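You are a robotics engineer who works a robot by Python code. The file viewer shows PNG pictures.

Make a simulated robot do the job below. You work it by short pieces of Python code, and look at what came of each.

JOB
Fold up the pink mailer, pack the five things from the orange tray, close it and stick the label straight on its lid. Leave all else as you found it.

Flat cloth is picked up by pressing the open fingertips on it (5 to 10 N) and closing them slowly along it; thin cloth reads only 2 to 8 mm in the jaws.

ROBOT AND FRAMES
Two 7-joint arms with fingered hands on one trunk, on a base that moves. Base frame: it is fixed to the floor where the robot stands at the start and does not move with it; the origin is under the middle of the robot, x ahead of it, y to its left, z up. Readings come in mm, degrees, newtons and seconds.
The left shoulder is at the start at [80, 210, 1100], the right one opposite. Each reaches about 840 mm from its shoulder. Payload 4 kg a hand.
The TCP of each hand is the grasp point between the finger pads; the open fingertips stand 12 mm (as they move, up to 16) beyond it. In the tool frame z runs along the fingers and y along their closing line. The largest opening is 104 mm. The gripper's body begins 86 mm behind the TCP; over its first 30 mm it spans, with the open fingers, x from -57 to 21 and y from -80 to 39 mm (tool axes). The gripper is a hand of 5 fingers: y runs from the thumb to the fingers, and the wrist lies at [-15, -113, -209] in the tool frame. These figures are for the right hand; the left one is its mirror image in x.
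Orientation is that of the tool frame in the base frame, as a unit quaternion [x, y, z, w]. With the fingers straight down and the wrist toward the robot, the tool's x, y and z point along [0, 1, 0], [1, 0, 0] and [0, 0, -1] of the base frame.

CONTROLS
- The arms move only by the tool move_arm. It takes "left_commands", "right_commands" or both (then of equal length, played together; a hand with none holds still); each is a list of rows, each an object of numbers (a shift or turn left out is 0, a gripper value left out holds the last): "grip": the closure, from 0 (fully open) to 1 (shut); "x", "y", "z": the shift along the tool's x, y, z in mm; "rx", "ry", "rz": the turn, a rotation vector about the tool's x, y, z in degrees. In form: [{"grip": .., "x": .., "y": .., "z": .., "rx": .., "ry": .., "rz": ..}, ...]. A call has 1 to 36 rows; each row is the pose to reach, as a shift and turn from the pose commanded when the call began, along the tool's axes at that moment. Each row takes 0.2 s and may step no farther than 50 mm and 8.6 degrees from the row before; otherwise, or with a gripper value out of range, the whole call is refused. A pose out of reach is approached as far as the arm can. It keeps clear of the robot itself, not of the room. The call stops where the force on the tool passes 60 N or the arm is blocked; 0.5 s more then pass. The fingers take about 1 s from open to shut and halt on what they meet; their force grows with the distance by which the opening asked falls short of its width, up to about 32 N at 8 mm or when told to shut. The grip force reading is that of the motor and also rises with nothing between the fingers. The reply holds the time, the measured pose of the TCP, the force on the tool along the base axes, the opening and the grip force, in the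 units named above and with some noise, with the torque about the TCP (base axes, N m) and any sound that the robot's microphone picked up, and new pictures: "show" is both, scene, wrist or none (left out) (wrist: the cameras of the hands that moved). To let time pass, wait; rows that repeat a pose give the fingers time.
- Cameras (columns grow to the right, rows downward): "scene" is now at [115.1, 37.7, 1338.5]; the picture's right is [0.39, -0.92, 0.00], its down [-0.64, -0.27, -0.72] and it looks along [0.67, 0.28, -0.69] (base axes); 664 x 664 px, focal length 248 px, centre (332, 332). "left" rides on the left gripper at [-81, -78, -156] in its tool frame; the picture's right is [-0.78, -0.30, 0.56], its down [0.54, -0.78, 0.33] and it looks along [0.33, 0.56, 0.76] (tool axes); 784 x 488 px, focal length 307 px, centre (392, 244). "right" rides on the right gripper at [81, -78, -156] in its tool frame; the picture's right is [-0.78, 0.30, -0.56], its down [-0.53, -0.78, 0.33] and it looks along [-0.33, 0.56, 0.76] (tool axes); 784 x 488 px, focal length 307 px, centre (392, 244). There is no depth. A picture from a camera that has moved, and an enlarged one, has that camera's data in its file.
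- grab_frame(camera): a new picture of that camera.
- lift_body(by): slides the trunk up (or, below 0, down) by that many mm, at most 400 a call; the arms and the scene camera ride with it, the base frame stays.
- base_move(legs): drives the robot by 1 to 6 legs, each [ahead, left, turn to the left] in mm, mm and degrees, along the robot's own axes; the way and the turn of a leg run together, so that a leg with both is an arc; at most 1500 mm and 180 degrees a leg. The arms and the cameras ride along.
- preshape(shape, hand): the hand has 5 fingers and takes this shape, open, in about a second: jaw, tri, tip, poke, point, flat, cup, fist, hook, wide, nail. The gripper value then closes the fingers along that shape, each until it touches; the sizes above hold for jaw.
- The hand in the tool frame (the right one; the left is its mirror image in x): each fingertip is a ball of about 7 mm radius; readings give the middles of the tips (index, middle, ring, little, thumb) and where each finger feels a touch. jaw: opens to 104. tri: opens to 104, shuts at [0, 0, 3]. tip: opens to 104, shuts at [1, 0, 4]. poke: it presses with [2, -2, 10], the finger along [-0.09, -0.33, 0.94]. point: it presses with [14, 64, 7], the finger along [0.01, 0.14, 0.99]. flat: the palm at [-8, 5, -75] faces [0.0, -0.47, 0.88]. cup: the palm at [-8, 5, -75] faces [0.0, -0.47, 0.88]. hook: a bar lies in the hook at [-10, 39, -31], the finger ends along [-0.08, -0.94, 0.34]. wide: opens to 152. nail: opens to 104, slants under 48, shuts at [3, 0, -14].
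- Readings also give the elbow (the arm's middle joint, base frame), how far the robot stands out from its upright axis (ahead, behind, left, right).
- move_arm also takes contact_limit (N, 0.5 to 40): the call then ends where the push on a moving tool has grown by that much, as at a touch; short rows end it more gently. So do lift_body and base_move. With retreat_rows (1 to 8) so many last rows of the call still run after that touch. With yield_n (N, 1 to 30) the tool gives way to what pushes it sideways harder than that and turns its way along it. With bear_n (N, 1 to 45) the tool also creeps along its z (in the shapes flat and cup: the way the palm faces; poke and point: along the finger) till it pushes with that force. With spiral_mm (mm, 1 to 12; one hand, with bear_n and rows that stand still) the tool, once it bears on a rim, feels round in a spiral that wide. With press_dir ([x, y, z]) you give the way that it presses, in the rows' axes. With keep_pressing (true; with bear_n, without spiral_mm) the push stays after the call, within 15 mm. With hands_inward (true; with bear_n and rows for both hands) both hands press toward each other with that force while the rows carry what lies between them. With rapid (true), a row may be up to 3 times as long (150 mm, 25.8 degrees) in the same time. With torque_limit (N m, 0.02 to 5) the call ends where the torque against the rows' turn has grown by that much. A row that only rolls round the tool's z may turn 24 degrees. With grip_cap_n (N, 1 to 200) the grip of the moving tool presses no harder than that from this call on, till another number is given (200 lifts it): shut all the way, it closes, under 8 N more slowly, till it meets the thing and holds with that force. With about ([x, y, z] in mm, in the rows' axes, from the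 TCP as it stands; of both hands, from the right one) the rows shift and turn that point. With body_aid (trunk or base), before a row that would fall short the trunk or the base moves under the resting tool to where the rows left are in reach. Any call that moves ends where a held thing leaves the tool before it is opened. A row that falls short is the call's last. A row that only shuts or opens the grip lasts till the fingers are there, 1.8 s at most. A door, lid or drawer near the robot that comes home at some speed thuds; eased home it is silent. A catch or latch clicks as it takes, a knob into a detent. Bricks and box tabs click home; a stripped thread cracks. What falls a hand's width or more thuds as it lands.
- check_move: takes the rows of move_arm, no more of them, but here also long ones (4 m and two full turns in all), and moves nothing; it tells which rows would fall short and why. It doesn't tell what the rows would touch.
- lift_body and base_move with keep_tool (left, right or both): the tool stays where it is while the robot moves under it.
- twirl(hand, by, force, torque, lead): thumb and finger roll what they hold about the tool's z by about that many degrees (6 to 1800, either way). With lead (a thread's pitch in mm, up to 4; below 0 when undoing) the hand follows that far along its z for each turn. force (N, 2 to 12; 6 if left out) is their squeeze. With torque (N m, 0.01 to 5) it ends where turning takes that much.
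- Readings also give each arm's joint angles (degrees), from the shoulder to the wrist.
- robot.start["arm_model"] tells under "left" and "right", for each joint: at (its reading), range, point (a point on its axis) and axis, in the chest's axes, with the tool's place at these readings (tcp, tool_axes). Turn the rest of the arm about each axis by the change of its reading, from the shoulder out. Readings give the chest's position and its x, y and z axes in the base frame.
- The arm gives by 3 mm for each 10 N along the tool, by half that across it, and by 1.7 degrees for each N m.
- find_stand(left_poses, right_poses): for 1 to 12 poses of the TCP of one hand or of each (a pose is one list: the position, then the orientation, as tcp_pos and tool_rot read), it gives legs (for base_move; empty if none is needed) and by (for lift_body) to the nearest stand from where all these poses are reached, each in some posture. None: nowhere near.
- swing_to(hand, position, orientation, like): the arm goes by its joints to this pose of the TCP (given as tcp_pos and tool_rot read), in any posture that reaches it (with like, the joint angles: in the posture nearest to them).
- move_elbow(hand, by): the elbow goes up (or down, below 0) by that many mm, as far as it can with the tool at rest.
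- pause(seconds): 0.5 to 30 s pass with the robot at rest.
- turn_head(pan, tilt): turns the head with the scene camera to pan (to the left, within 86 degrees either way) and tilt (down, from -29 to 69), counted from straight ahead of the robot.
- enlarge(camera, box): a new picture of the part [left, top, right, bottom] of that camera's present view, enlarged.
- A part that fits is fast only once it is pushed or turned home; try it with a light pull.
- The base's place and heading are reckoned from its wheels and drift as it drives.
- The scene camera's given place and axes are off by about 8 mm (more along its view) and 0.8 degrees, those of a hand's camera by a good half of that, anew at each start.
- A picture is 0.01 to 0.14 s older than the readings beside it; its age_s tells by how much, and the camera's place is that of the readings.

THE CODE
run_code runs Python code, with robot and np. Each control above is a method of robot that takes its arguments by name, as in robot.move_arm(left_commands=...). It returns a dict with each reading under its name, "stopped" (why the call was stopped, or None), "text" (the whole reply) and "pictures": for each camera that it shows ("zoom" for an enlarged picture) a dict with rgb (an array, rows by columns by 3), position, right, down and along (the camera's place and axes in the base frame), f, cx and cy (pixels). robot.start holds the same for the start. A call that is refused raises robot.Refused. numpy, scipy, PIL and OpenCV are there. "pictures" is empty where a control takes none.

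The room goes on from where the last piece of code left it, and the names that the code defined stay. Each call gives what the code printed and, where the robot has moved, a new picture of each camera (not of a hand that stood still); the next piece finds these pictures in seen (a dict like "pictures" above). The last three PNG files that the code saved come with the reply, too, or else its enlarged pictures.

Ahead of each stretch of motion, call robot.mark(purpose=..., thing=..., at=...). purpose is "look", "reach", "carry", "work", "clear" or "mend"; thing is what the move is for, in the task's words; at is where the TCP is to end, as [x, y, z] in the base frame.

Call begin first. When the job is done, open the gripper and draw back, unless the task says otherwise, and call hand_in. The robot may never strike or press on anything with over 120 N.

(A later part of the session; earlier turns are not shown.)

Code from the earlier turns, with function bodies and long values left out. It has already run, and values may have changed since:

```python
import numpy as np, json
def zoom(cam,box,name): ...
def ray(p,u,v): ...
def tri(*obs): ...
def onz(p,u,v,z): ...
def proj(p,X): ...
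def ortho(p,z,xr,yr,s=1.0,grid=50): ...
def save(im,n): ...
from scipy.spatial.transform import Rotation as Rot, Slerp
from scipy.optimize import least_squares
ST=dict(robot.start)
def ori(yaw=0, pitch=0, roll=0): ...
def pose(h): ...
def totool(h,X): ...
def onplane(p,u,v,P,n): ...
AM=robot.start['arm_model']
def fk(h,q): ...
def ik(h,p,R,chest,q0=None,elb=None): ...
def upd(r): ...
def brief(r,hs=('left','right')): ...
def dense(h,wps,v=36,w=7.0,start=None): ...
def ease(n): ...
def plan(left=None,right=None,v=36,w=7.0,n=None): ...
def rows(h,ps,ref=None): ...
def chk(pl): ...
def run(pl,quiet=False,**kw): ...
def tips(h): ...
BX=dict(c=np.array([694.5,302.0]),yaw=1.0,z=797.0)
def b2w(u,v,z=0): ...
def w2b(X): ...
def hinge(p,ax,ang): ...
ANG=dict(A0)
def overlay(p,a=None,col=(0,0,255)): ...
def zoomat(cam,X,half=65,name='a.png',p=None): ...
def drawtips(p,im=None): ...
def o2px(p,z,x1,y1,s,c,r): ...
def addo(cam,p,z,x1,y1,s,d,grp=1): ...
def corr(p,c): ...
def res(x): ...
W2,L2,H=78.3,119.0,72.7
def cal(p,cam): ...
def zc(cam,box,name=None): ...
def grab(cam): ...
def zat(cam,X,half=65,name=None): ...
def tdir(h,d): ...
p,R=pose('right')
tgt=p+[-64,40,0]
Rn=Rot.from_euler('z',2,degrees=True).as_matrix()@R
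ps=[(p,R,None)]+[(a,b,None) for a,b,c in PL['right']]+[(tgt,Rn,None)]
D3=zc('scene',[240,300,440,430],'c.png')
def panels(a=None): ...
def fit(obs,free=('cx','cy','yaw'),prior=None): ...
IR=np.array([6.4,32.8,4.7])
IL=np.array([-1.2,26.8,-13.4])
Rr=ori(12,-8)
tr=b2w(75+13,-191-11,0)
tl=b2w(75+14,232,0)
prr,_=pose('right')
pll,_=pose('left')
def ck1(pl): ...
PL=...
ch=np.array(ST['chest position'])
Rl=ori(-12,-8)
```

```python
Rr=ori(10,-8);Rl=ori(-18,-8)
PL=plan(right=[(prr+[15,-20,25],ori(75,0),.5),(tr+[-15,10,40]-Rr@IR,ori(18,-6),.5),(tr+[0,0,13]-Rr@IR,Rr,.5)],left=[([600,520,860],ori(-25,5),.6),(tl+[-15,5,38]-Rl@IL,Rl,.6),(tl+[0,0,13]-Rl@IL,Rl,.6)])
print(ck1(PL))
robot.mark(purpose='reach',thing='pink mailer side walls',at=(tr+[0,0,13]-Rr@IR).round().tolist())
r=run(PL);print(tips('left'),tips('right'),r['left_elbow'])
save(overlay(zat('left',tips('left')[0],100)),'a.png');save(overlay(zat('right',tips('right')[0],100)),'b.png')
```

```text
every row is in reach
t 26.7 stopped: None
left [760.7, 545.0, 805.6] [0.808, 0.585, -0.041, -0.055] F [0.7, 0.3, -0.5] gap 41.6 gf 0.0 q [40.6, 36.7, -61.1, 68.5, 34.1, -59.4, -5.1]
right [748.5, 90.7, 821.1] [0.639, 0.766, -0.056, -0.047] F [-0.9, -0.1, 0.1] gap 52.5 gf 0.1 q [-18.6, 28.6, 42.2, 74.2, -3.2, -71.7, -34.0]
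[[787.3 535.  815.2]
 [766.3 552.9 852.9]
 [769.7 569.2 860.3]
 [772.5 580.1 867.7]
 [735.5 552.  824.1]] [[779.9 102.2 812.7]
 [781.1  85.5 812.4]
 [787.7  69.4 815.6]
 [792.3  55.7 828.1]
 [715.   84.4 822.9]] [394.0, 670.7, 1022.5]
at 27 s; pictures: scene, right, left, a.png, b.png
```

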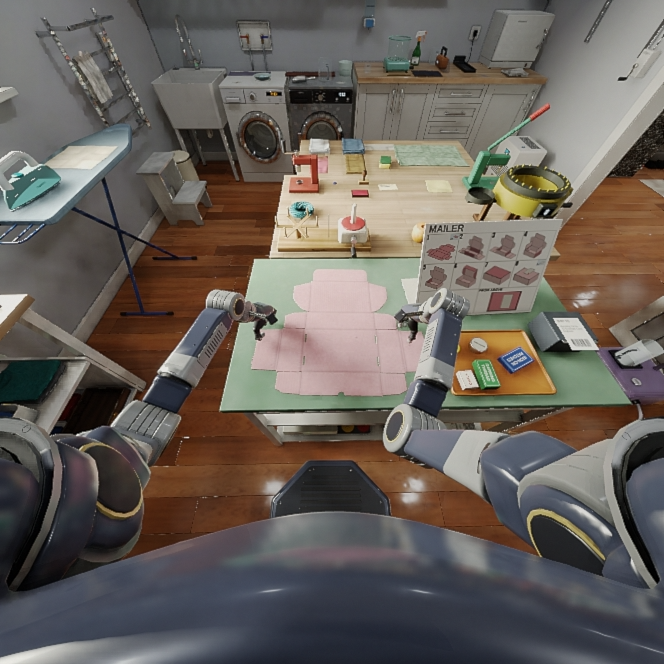

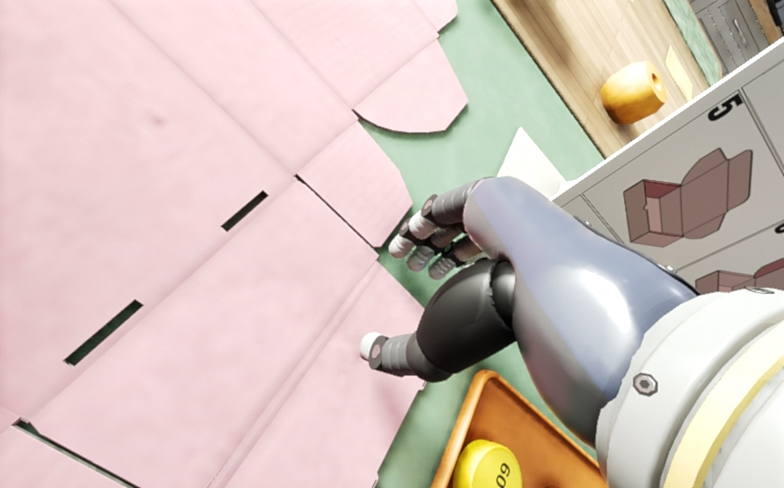

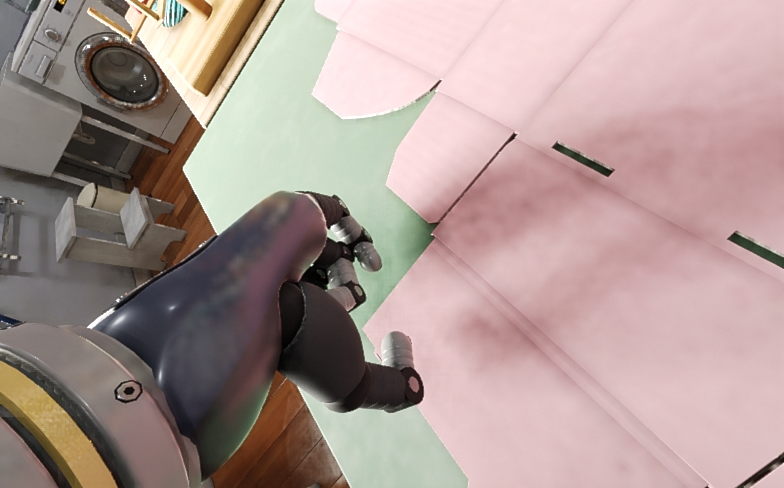

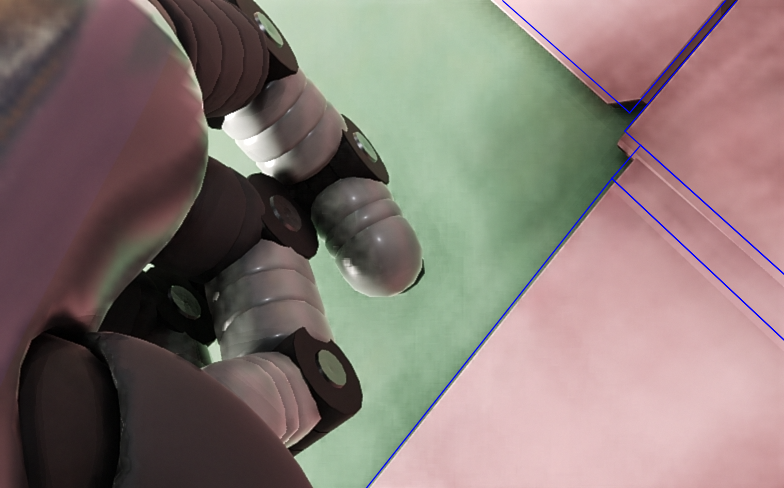

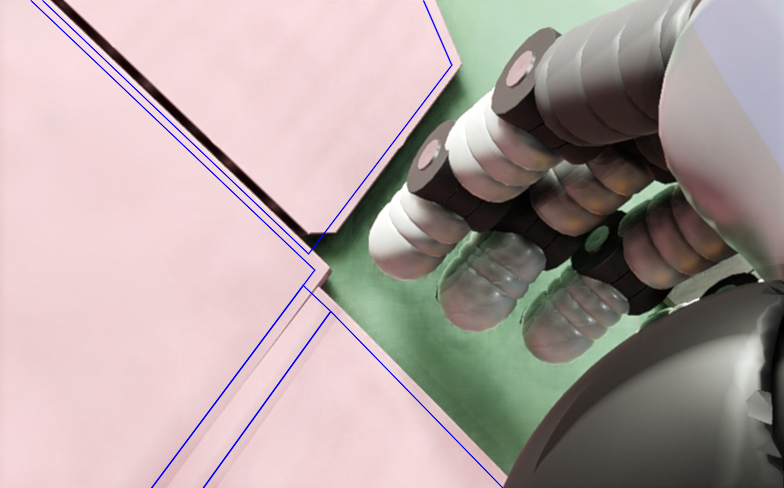

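```python
(pl,Rl),(pr,Rr)=pose('left'),pose('right')
dl=np.array([-80,34,0.]);dr=np.array([-64,36,0.])
fr=[0.05,0.15,0.3,0.45,0.6,0.75,0.88,0.97,1]
L=[(pl+[-1,0,-4.5],Rl,None),(pl+[-2,0,-7],Rl,None)]+[(pl+[0,0,-7.2]+dl*f,Rl,None) for f in fr]
Rw=[(pr+[0,0,-3.5],Rr,None),(pr+[0,0,-5.3],Rr,None)]+[(pr+[0,0,-5.5]+dr*f,Rr,None) for f in fr]
robot.mark(purpose='carry',thing='pink mailer',at=(pr+dr+[0,0,-5]).round().tolist())
r=run({'left':L,'right':Rw},bear_n=2.5,press_dir=tdir('left',[0,0,-1]));print(tips('left')[0],tips('right')[0])
D3=zc('scene',[220,270,440,440],'c.png')
```

```text
t 29.2 stopped: None
left [680.6, 578.7, 797.3] [0.808, 0.585, -0.039, -0.052] F [1.4, -0.7, 3.8] gap 42.0 gf 0.0 q [62.3, 20.9, -65.3, 84.4, 27.5, -64.9, -17.3]
right [684.8, 125.6, 816.4] [0.639, 0.766, -0.055, -0.044] F [0.7, -1.1, 3.0] gap 52.0 gf 0.0 q [-29.6, 13.9, 41.6, 88.9, 2.0, -72.5, -23.6]
  >> left_touch: [[-5.3, 25.3, -6.0], -, -, -, -]
  >> right_touch: [[9.0, 34.3, 10.0], -, -, -, -]
[709.1 567.8 807.5] [715.4 136.5 807.7]
at 29 s; pictures: scene, right, left, c.png
```

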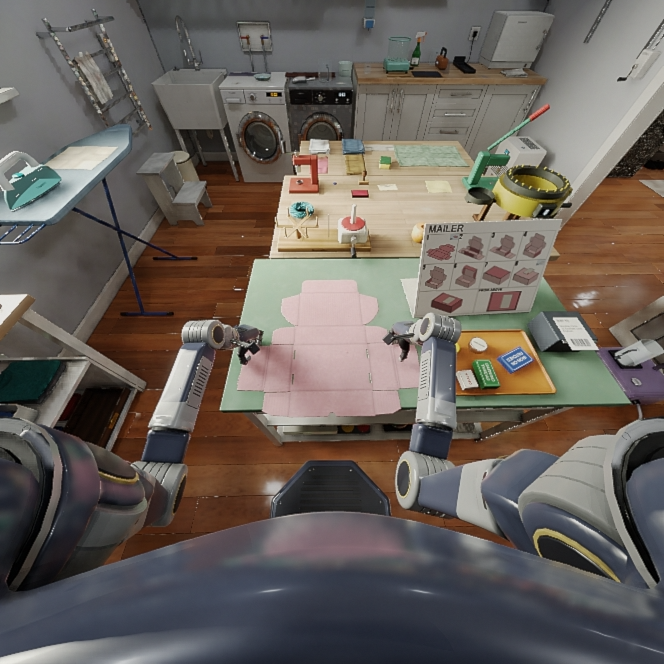

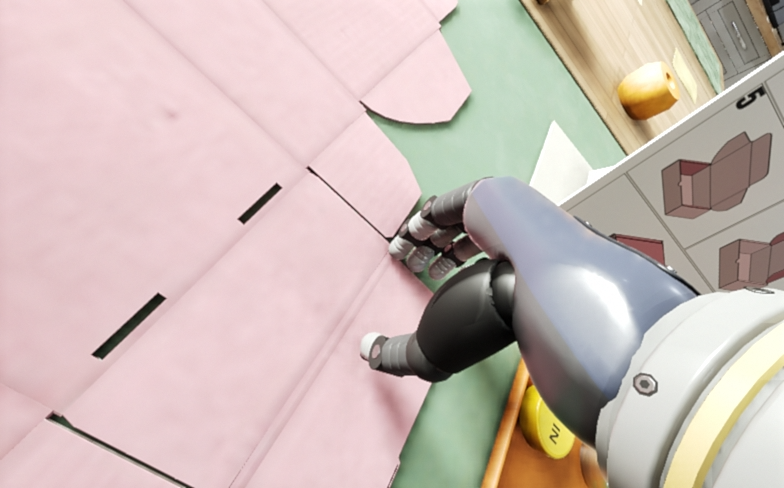

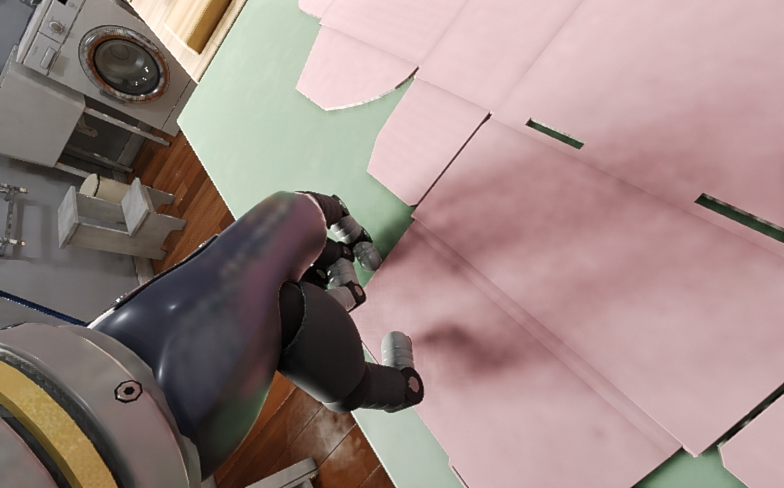

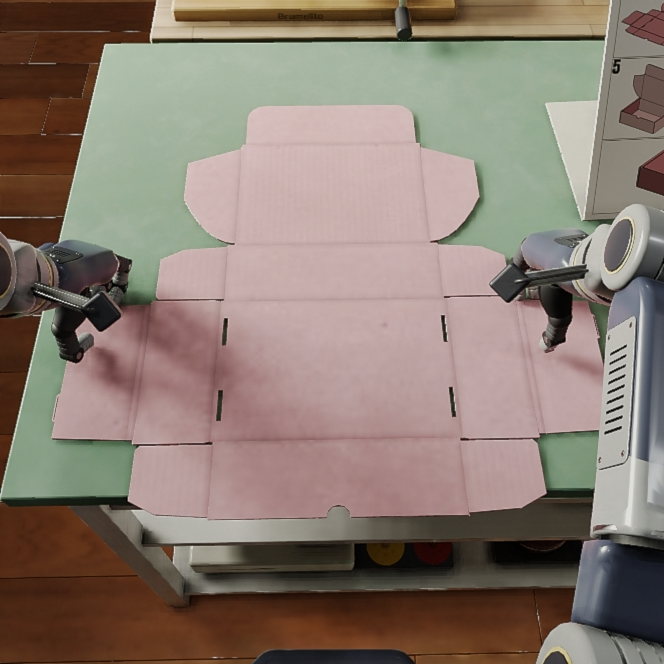

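```python
fit([(D3,'iL',3,52,438),(D3,'front',2,208,519),(D3,'front',3,470,514),(D3,'lid',2,241,145),(D3,'lid',3,419,143),(D3,'dL',4,188,162),(D3,'dR',4,474,160),(D3,'efL',2,128,501),(D3,'efR',2,546,494)])
def simq(h,ps):
    q=np.array(ST[h+'_joint angles'],float);ch=np.array(ST['chest position']);lo,hi=np.array(AM[h]['range']).T;out=[]
    prev=pose(h)
    for a in ps:
        for it in range(6):
            P,Rr_,_=fk(h,q);e=np.r_[a[0]-ch-P,Rot.from_matrix(a[1]@Rr_.T).as_rotvec()*200]
            J=np.zeros((6,7))
            for j in range(7):
                q2=q.copy();q2[j]+=0.1;P2_,R2,_=fk(h,q2);J[:,j]=np.r_[P2_-P,Rot.from_matrix(R2@Rr_.T).as_rotvec()*200]/0.1
            q=np.clip(q+J.T@np.linalg.solve(J@J.T+0.05*np.eye(6),e),lo,hi)
        out.append(q.copy())
    return np.array(out).round()
TH=np.array([-1.0,-29.0,-14.7])
(pl,Rl0),(pr,Rr0)=pose('left'),pose('right')
Rr=ori(88,0);hold=b2w(8,-60,22)
for yw in(-25,-35):
    Rl=ori(yw,30);t0=b2w(-151-14,88,0)
    PL=plan(left=[(pl+[-25,0,40],ori(-20,0),.6),(t0+[15,40,50]-Rl@TH,ori(yw,26),.6),(t0+[0,0,15]-Rl@TH,Rl,.6),(t0+[0,0,-14]-Rl@TH,Rl,.6)],right=[(pr+[-5,15,35],ori(20,-6),.5),(hold+[5,-20,25],ori(75,0),.5),(hold,Rr,.5)])
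    print(ck1(PL));print(simq('left',PL['left'])[[3,7,-1]],simq('right',PL['right'])[-1])
```

```text
{'cx': 634.9, 'cy': 334.1, 'yaw': 1.2} res [0.4 0.5 0.7 0.9 0.5 2.3 0.5 0.7 1. ]
every row is in reach
[[  92.  -12.  -62.  105.   24.  -74.  -56.]
 [  78.  -48.  -22.  117.   44.  -74. -101.]
 [  74.  -53.  -11.  100.   64.  -70. -128.]] [-27.  23.  30.  76.  26. -95. -86.]
every row is in reach
[[  93.  -10.  -63.  104.   27.  -75.  -57.]
 [  81.  -43.  -25.  116.   42.  -84. -101.]
 [  77.  -48.  -13.   99.   56.  -80. -127.]] [-27.  23.  30.  76.  26. -95. -86.]
at 29 s; pictures: scene
```

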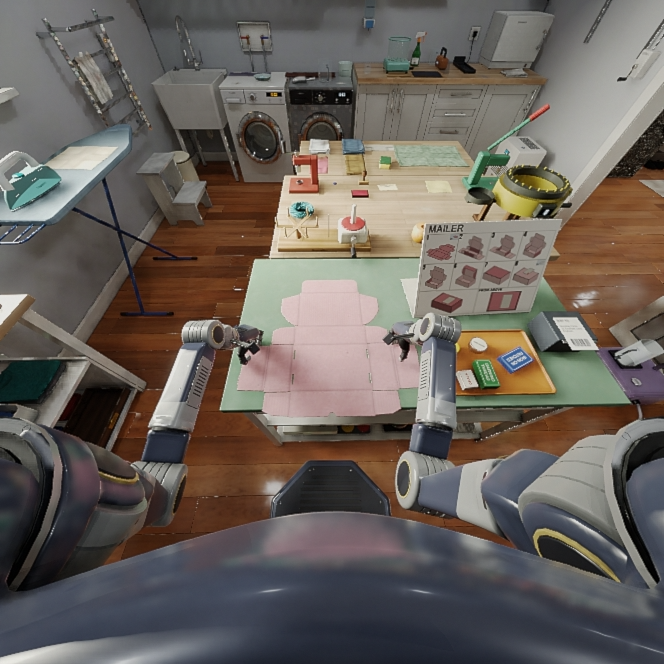

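```python
def front_pt(phi,rad,v,off=11.5):
    a=np.radians(phi);d=np.array([-np.cos(a),np.sin(a)]);n=np.array([-np.sin(a),-np.cos(a)])
    q=np.array([-W2,0])+d*rad+n*off;return b2w(q[0],v,q[1])
Rl=ori(-25,30)
PL=plan(left=[(pl+[-25,0,40],ori(-20,0),.6),(t0+[15,40,50]-Rl@TH,ori(-25,26),.6),(t0+[0,0,15]-Rl@TH,Rl,.6),(t0+[0,0,-14]-Rl@TH,Rl,.6)],right=[(pr+[-5,15,35],ori(20,-6),.5),(hold+[5,-20,25],ori(75,0),.5),(hold,Rr,.5)])
arc=[(front_pt(a,rd,88)-Rl@TH,Rl,.6) for a,rd in[(0,66),(15,63),(30,60),(50,58),(70,58),(90,58),(110,58),(130,58)]]
print(len(PL['left']),ck1({'left':PL['left']+arc,'right':PL['right']+[PL['right'][-1]]*len(arc)}))
print(simq('left',PL['left']+arc)[-8:])
```

```text
13 every row is in reach
[[  75.  -52.  -15.   99.   62.  -68. -125.]
 [  75.  -53.  -16.  103.   60.  -69. -123.]
 [  75.  -54.  -18.  106.   59.  -68. -121.]
 [  76.  -55.  -21.  109.   56.  -68. -117.]
 [  77.  -55.  -25.  111.   52.  -67. -113.]
 [  80.  -54.  -29.  111.   49.  -66. -110.]
 [  82.  -52.  -34.  109.   46.  -65. -107.]
 [  85.  -50.  -38.  106.   44.  -63. -106.]]
at 29 s; pictures: scene
```

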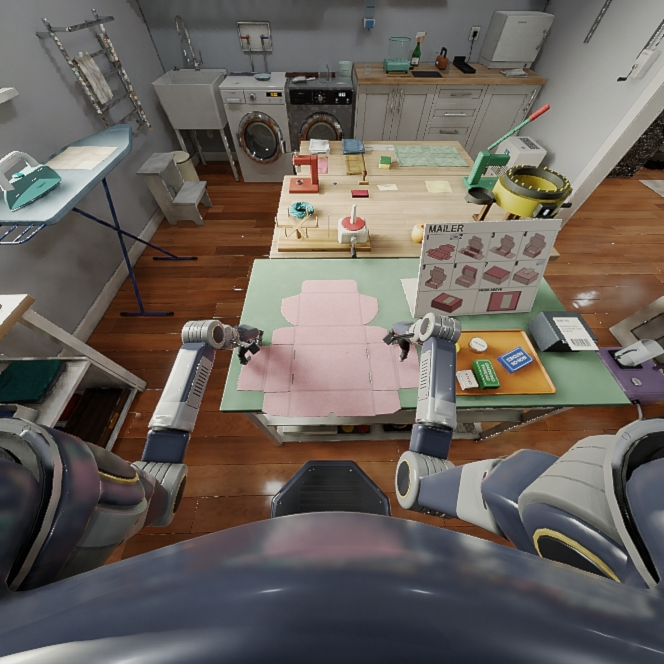

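```python
robot.mark(purpose='reach',thing='pink mailer front wall',at=PL['left'][-1][0].round().tolist())
r=run(PL)
p,R=pose('right');d0=p[2]-815.2
robot.mark(purpose='work',thing='hold the pink mailer down',at=(p+[0,0,-d0]).round().tolist())
r=run({'right':[(p+[0,0,-d],R,None) for d in (d0*.5,d0-1,d0,d0)]},bear_n=12,keep_pressing=True)
print(tips('left'),[w2b(t) for t in tips('left')[[0,4]]])
save(drawtips(p_:=zat('left',tips('left')[4],110),overlay(p_)),'a.png')
r=upd(robot.pause(seconds=0.5));print(r['left_mean force'],r['left_force']);F0=np.array(r['left_mean force'])
```

```text
t 32.3 stopped: None
left [498.1, 404.0, 789.4] [0.815, 0.521, 0.138, 0.212] F [-0.4, -0.9, 0.4] gap 42.0 gf 0.1 q [72.3, -53.4, -11.6, 100.0, 64.5, -68.5, -128.2]
right [642.8, 274.5, 824.8] [0.017, 1.0, -0.001, 0.0] F [0.8, -0.3, -0.1] gap 52.0 gf 0.1 q [-26.0, 21.8, 28.2, 76.9, 26.8, -94.8, -85.8]
t 33.6 stopped: None
right [642.5, 274.0, 813.9] [0.018, 1.0, 0.002, 0.002] F [-1.5, -2.1, 13.6] gap 52.0 gf 0.0 q [-25.6, 21.6, 28.1, 75.1, 27.2, -93.0, -87.0]
  >> right_touch: [[10.2, 33.8, 11.4], [-7.4, 31.7, 11.8], -, -, [4.6, -38.9, 12.5]]
[[513.9 395.  816.5]
 [477.9 423.5 829.5]
 [479.5 440.9 834.4]
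 [479.7 453.1 839.9]
 [468.6 416.6 788.9]] [array([-119.7,   63.3,   13.1]), array([-164.5,   85.8,  -14.5])]
[0.3, -0.13, 0.27] [1.0, 0.0, -1.0]
at 34 s; pictures: scene, right, left, a.png
```

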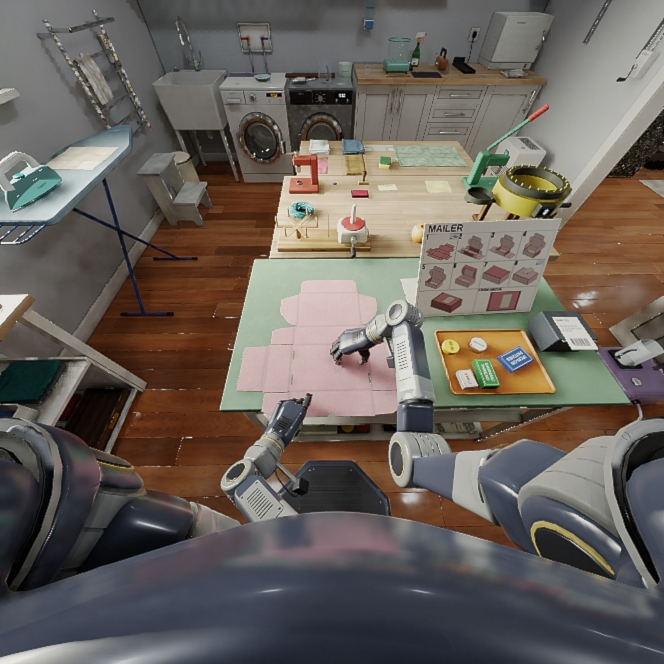

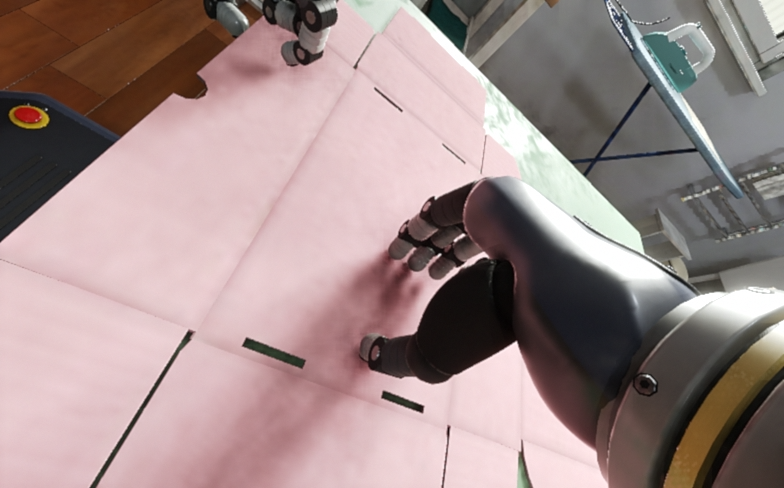

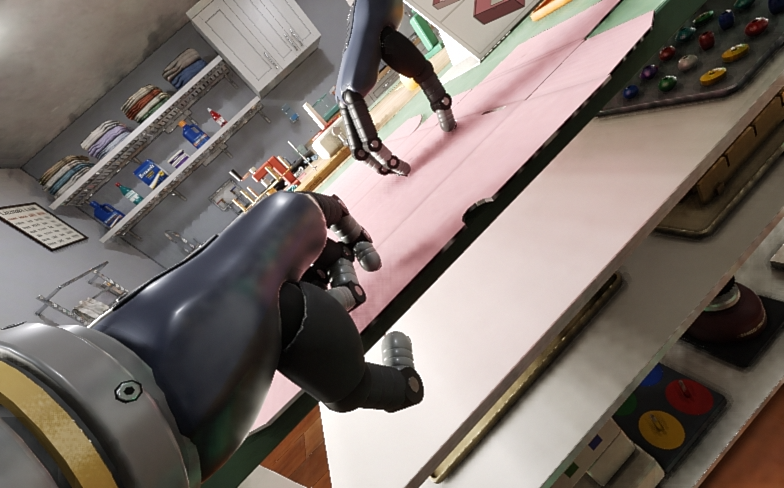

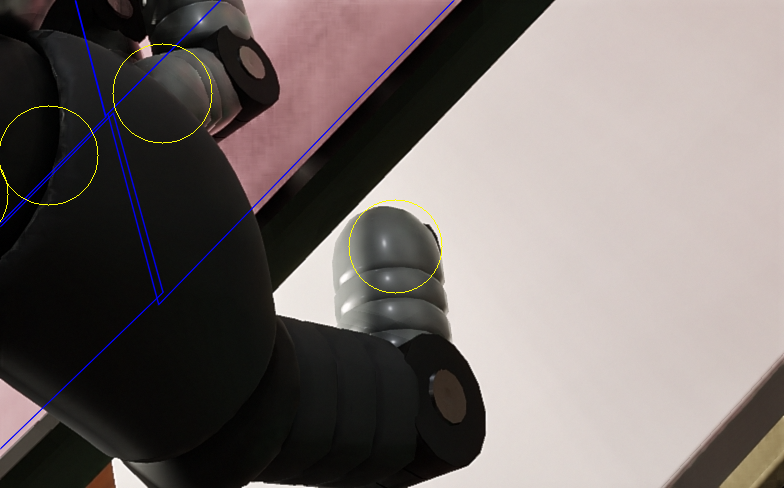

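```python
Rl=pose('left')[1]
arc=[(b2w(-153,87,-14)-Rl@TH,Rl,None),(b2w(-144,87,-13.5)-Rl@TH,Rl,None)]+[(front_pt(a,rd,87)-Rl@TH,Rl,None) for a,rd in[(4,65),(12,63.5),(22,62),(34,60),(46,58),(56,58),(60,58)]]
robot.mark(purpose='work',thing='pink mailer front wall',at=arc[-1][0].round().tolist())
r=run({'left':arc})
r=upd(robot.pause(seconds=1));print(r['left_mean force'],r['left_fingertips'][4])
D1=grab('left');D2=grab('right');D3=zc('scene',[240,310,420,450])
save(overlay(D1,dict(front=60)),'a.png');save(overlay(D2,dict(front=60)),'b.png');save(overlay(D3,dict(front=60)),'c.png')
```

```text
t 36.4 stopped: None
left [543.3, 409.6, 847.3] [0.815, 0.521, 0.138, 0.213] F [-1.8, 1.3, -3.4] gap 42.4 gf 0.0 q [74.6, -55.2, -22.6, 110.8, 54.3, -65.9, -114.4]
  >> left_touch: [-, -, -, -, [-0.3, -23.8, -15.6]]
  >> right_touch: [[8.5, 36.2, 11.0], [-6.7, 32.0, 12.4], -, -, [2.8, -36.3, 11.0]]
[-2.71, 1.55, -4.08] [-2.5, -27.4, -15.5]
at 37 s; pictures: scene, left, a.png, b.png, c.png
```

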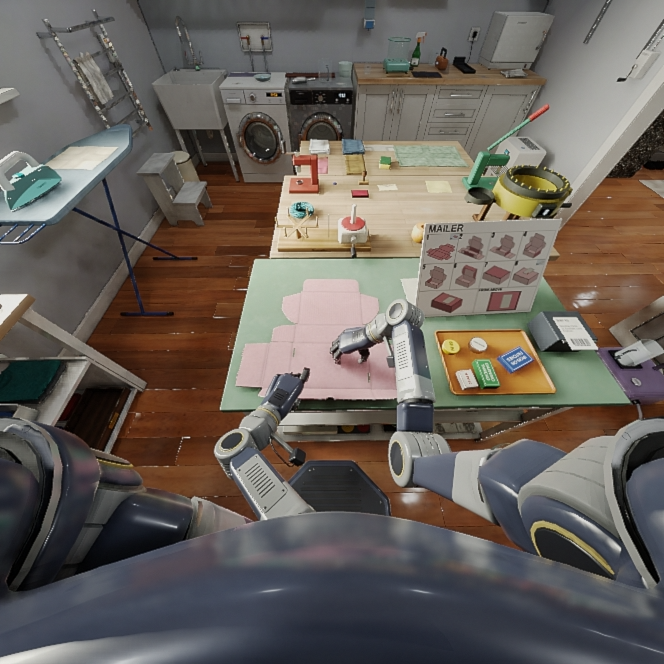

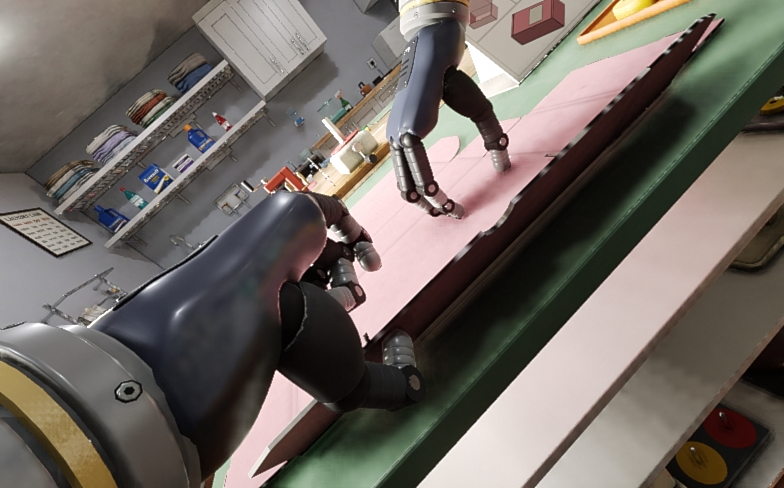

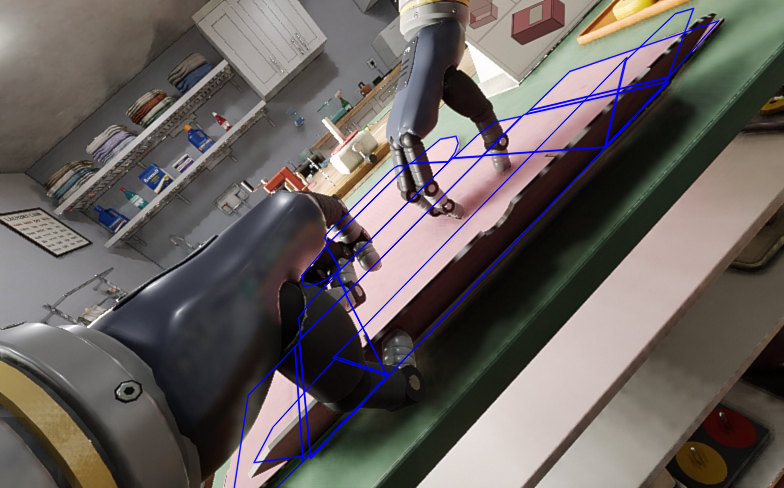

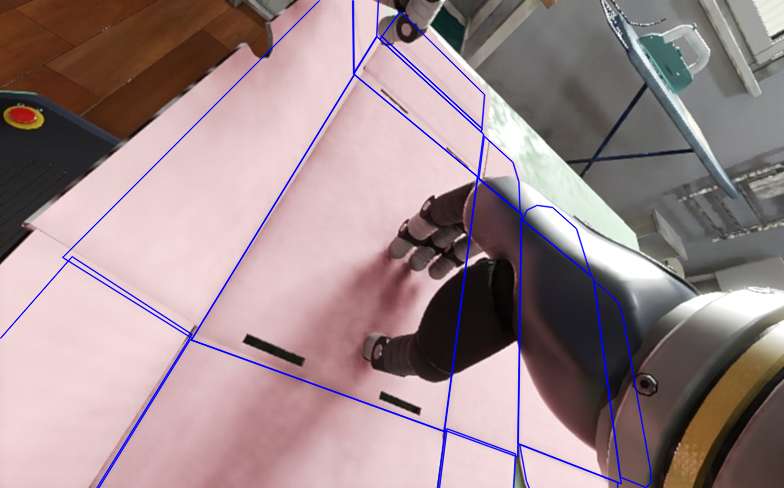

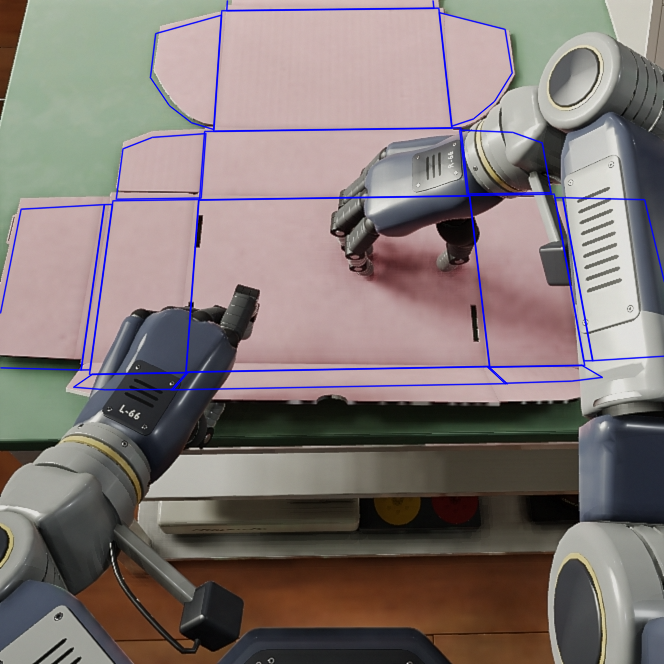

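```python
p,R=pose('right')
robot.mark(purpose='work',thing='hold the pink mailer down',at=p.round().tolist())
r=run({'right':[(p,R,None)]*3},bear_n=28,keep_pressing=True)
arc=[(front_pt(a,rd,86)-Rl@TH,Rl,None) for a,rd in[(66,58),(76,58),(87,58),(98,58),(108,58),(115,58),(118,58)]]
robot.mark(purpose='work',thing='pink mailer front wall',at=arc[-1][0].round().tolist())
r=run({'left':arc})
r=upd(robot.pause(seconds=1));print(r['left_mean force'],r['left_fingertips'][4],r['right_mean force'],r['right_tcp_pos'],w2b(tips('left')[4]))
D1=grab('left');D2=grab('right');D3=zc('scene',[240,310,420,450])
save(overlay(D1,dict(front=112)),'a.png');save(overlay(D2,dict(front=112)),'b.png');save(overlay(D3,dict(front=112)),'c.png')
```

```text
t 38.5 stopped: None
right [645.2, 277.6, 814.5] [0.017, 1.0, 0.001, 0.003] F [-0.7, 1.9, 26.1] gap 52.5 gf 0.0 q [-25.5, 21.9, 27.8, 74.6, 27.2, -92.5, -87.1]
  >> left_touch: [-, -, -, -, [-2.6, -23.2, -17.6]]
  >> right_touch: [[9.3, 34.9, 11.7], [-7.0, 32.5, 12.2], -, -, [3.4, -38.5, 10.5]]
t 40.4 stopped: None
left [600.8, 404.6, 862.8] [0.817, 0.519, 0.14, 0.211] F [-3.8, 0.5, -0.5] gap 42.3 gf 0.1 q [81.9, -51.9, -36.8, 108.5, 43.7, -62.1, -105.9]
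  >> left_touch: [-, -, -, -, [-0.8, -22.9, -7.3]]
  >> right_touch: [[9.3, 34.2, 12.4], [-7.2, 31.6, 11.6], -, -, [2.7, -37.8, 10.7]]
[-3.55, -0.39, -0.05] [-2.7, -28.5, -15.5] [1.28, 0.22, 28.74] [646.6, 276.2, 815.2] [-62.4  82.1  60.4]
at 41 s; pictures: scene, left, a.png, b.png, c.png
```

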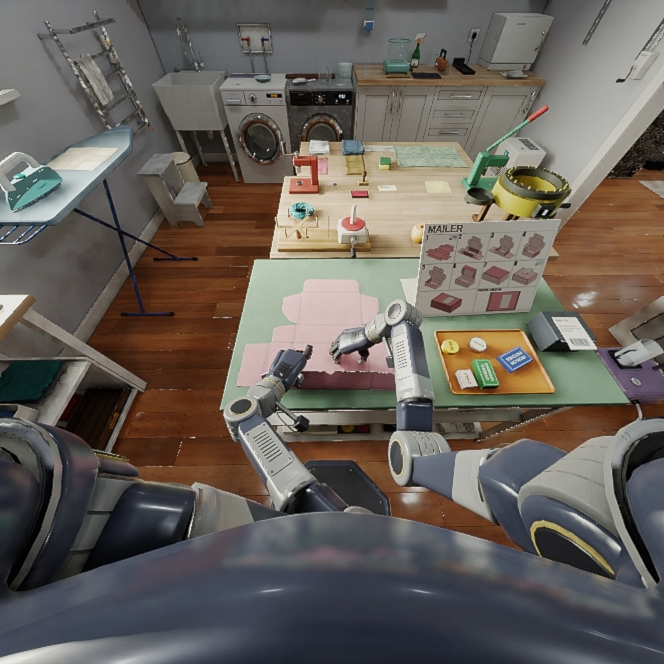

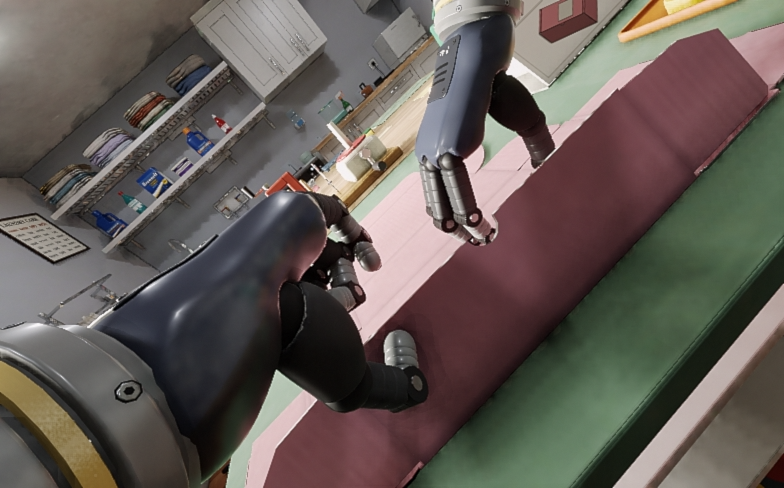

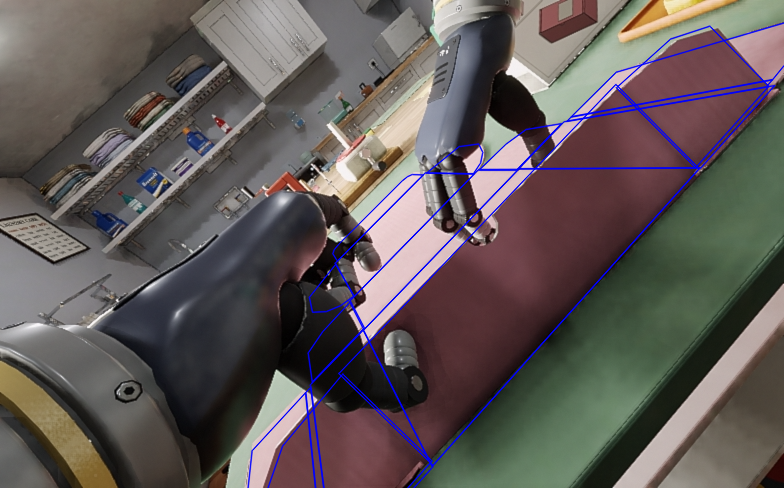

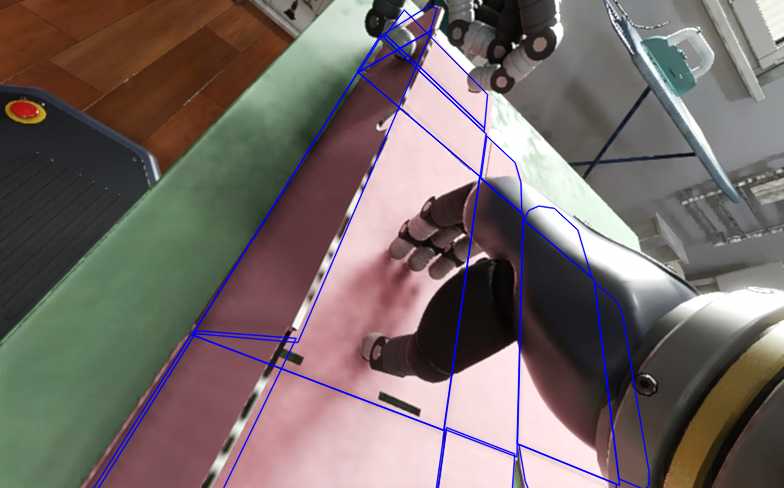

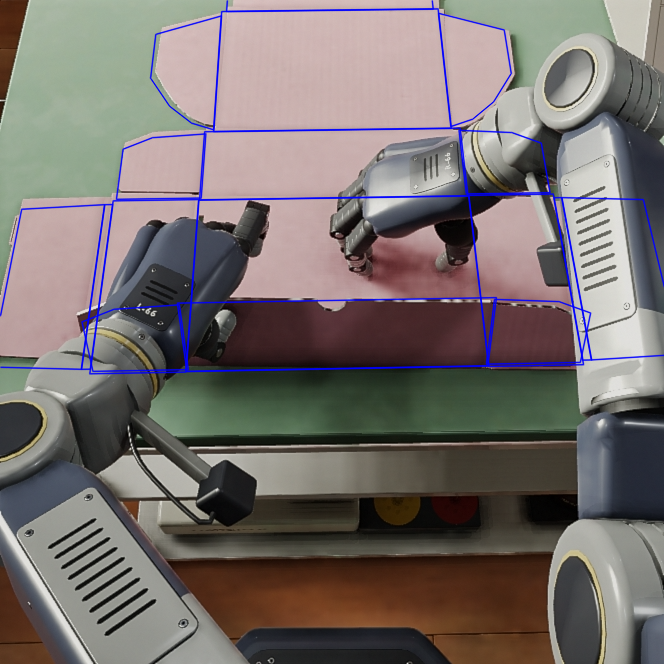

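```python
fit([(D3,'iL',2,21,198),(D3,'lid',1,218,124),(D3,'dL',4,156,29),(D3,'dR',4,509,30),(D3,'front',3,494,302),(D2,'front',3,293,330),(D2,'base',0,194,331),(D1,'front',0,697,169)],free=('cx','cy','yaw','front'))
arc=[(front_pt(a,58,86)-Rl@TH,Rl,None) for a in(110,98,86,78,75)]
robot.mark(purpose='clear',thing='pink mailer front wall',at=arc[-1][0].round().tolist())
r=run({'left':arc})
r=upd(robot.pause(seconds=1));print(r['left_mean force'],r.get('left_touch'))
D1=grab('left');D2=grab('right');D3=zc('scene',[240,310,420,450])
save(overlay(D1,dict(front=90)),'a.png');save(overlay(D2,dict(front=90)),'b.png');save(overlay(D3,dict(front=90)),'c.png')
```

```text
{'cx': 638.1, 'cy': 335.2, 'yaw': -0.0, 'front': 108.1} res [3.4 2.9 5.2 0.3 0.5 0.4 1.8 2.2]
t 43.6 stopped: None
left [565.7, 408.6, 855.4] [0.817, 0.52, 0.136, 0.21] F [-1.7, -0.2, -0.7] gap 42.0 gf 0.1 q [77.9, -54.0, -28.3, 110.7, 49.0, -64.9, -110.5]
  >> left_touch: [-, -, -, -, [1.3, -23.1, -8.0]]
  >> right_touch: [[9.0, 34.7, 11.8], [-6.9, 32.6, 12.1], -, -, [4.2, -38.3, 12.0]]
[-1.92, 0.21, -0.05] [None, None, None, None, [1.1, -22.9, -7.4]]
at 45 s; pictures: scene, left, a.png, b.png, c.png
```

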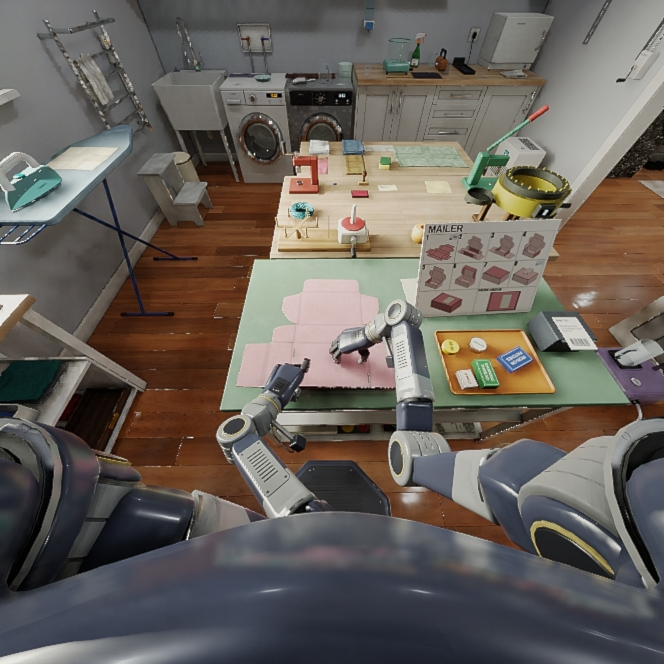

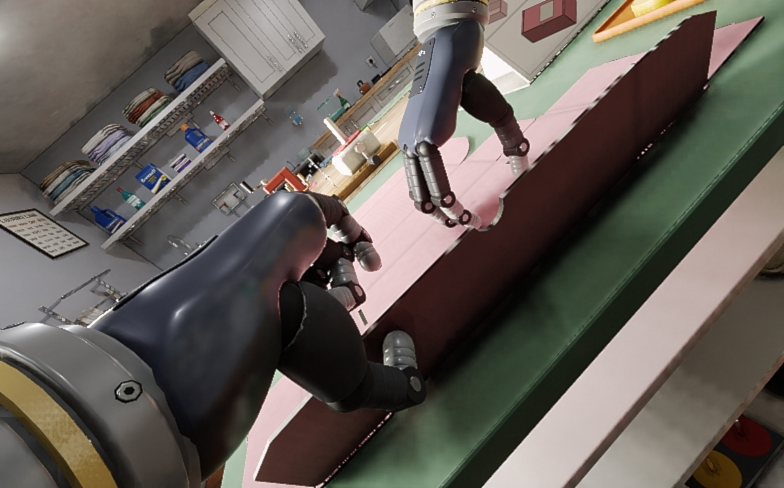

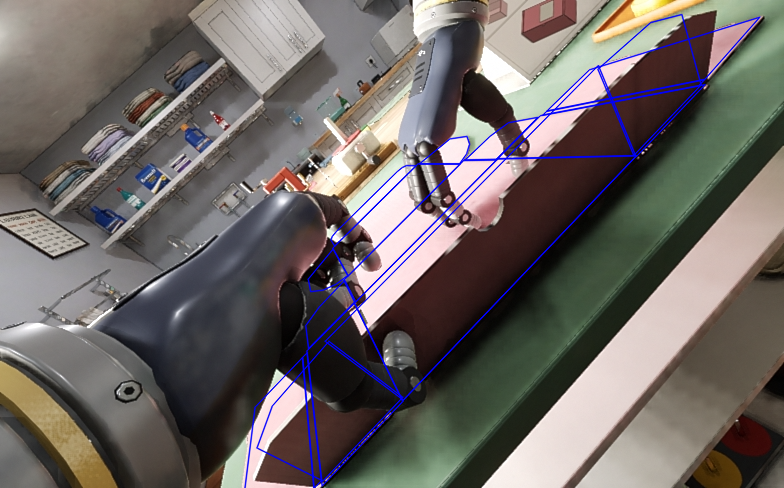

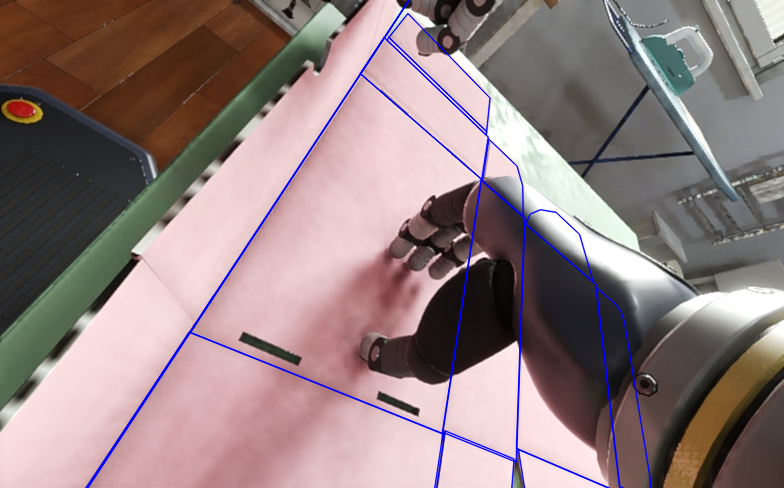

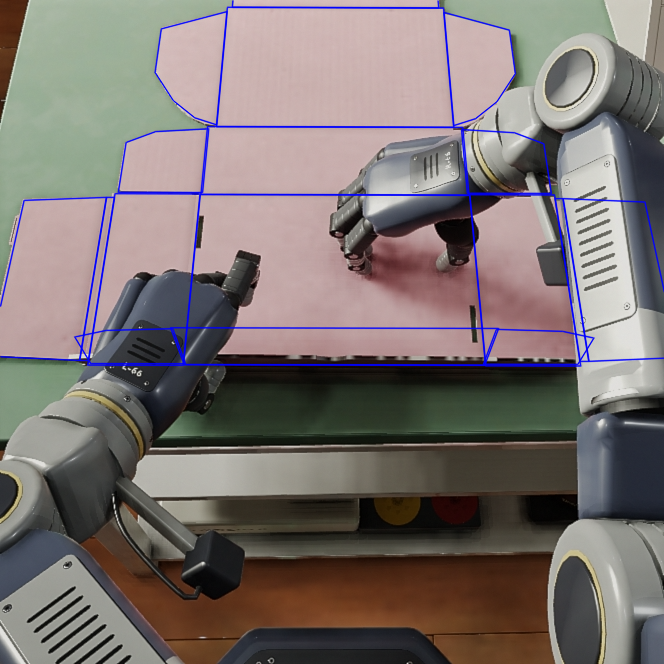

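```python
fit([(D2,'front',3,138,253),(D2,'base',0,192,333)],free=('front',))
r=upd(robot.pause(seconds=3));print('70 deg later',r['left_mean force'])
arc=[(front_pt(a,rd,86)-Rl@TH,Rl,None) for a,rd in((62,58),(54,59),(48,60))]
robot.mark(purpose='clear',thing='pink mailer front wall',at=arc[-1][0].round().tolist())
r=run({'left':arc})
r=upd(robot.pause(seconds=1.5));print(r['left_mean force'],r.get('left_touch'))
D2=grab('right');save(overlay(D2,dict(front=48)),'b.png')
```

```text
{'front': -5.6} res [53.7  0.8]
70 deg later [-1.35, -0.12, 0.16]
t 48.7 stopped: None
left [539.8, 410.6, 842.3] [0.816, 0.519, 0.14, 0.213] F [0.3, 0.1, 0.8] gap 41.8 gf 0.0 q [75.2, -54.9, -21.7, 109.5, 55.2, -66.4, -116.3]
  >> right_touch: [[8.7, 35.1, 11.7], -, -, -, [4.2, -38.0, 12.1]]
[0.02, -0.28, -0.09] None
at 50 s; pictures: scene, left, b.png
```

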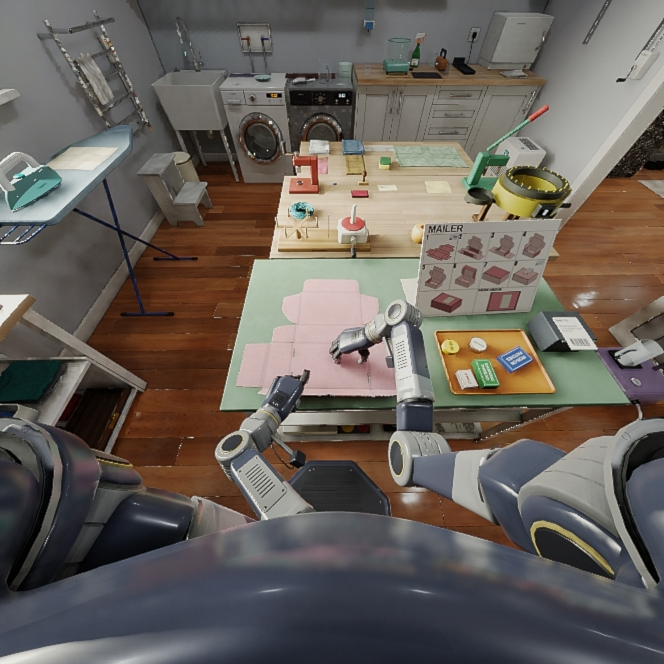

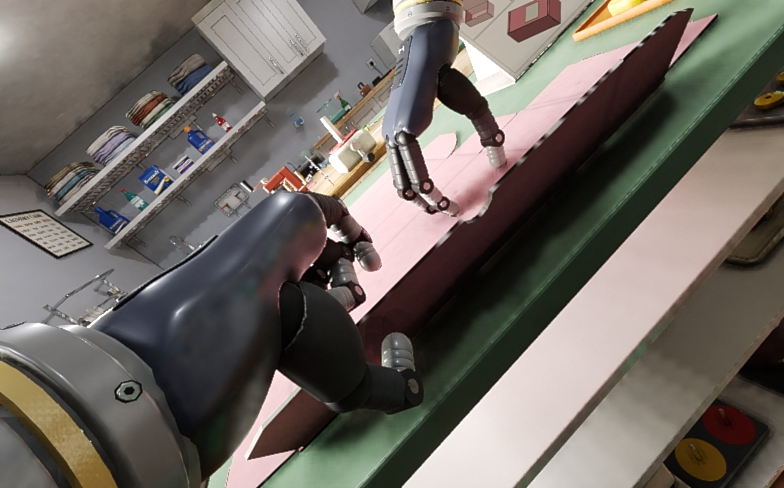

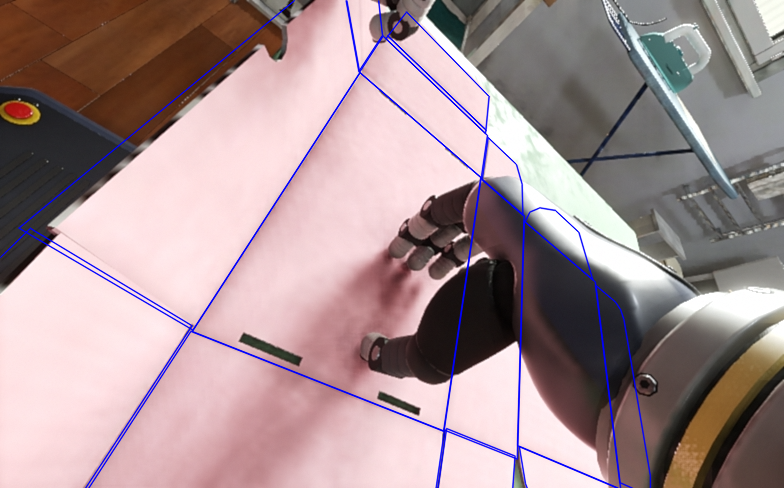

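```python
ANG['front']=55;fit([(D2,'front',3,54,227),(D2,'base',0,192,331)],free=('front',))
arc=[(front_pt(a,58,86)-Rl@TH,Rl,None) for a in(58,74,92,110,126,140,150,155)]
robot.mark(purpose='work',thing='pink mailer front wall',at=arc[-1][0].round().tolist())
r=run({'left':arc})
for s in(0.5,2,2):
    r=upd(robot.pause(seconds=s));print(r['left_mean force'],r['right_mean force'])
D2=grab('right');save(overlay(D2,dict(front=150)),'b.png');print(r['right_touch'])
```

```text
{'front': 56.7} res [2.4 0.3]
t 52.3 stopped: None
left [632.9, 408.4, 845.1] [0.817, 0.519, 0.139, 0.21] F [-10.6, 1.0, 11.1] gap 41.4 gf 0.0 q [88.3, -47.8, -43.2, 101.2, 41.4, -59.9, -104.8]
  >> left_touch: [-, -, -, -, [0.8, -20.2, -8.9]]
  >> right_touch: [[8.7, 35.2, 12.0], [-5.8, 32.4, 12.3], -, -, [3.2, -37.8, 12.1]]
[-10.32, -0.11, 13.11] [3.57, 0.38, 28.26]
[-8.91, -0.83, 15.25] [3.78, 0.54, 28.19]
[-5.31, 1.16, 16.15] [3.48, 0.12, 28.66]
[[10.3, 34.7, 11.9], [-7.1, 31.3, 12.5], None, None, [3.1, -37.6, 11.4]]
at 57 s; pictures: scene, left, b.png
```

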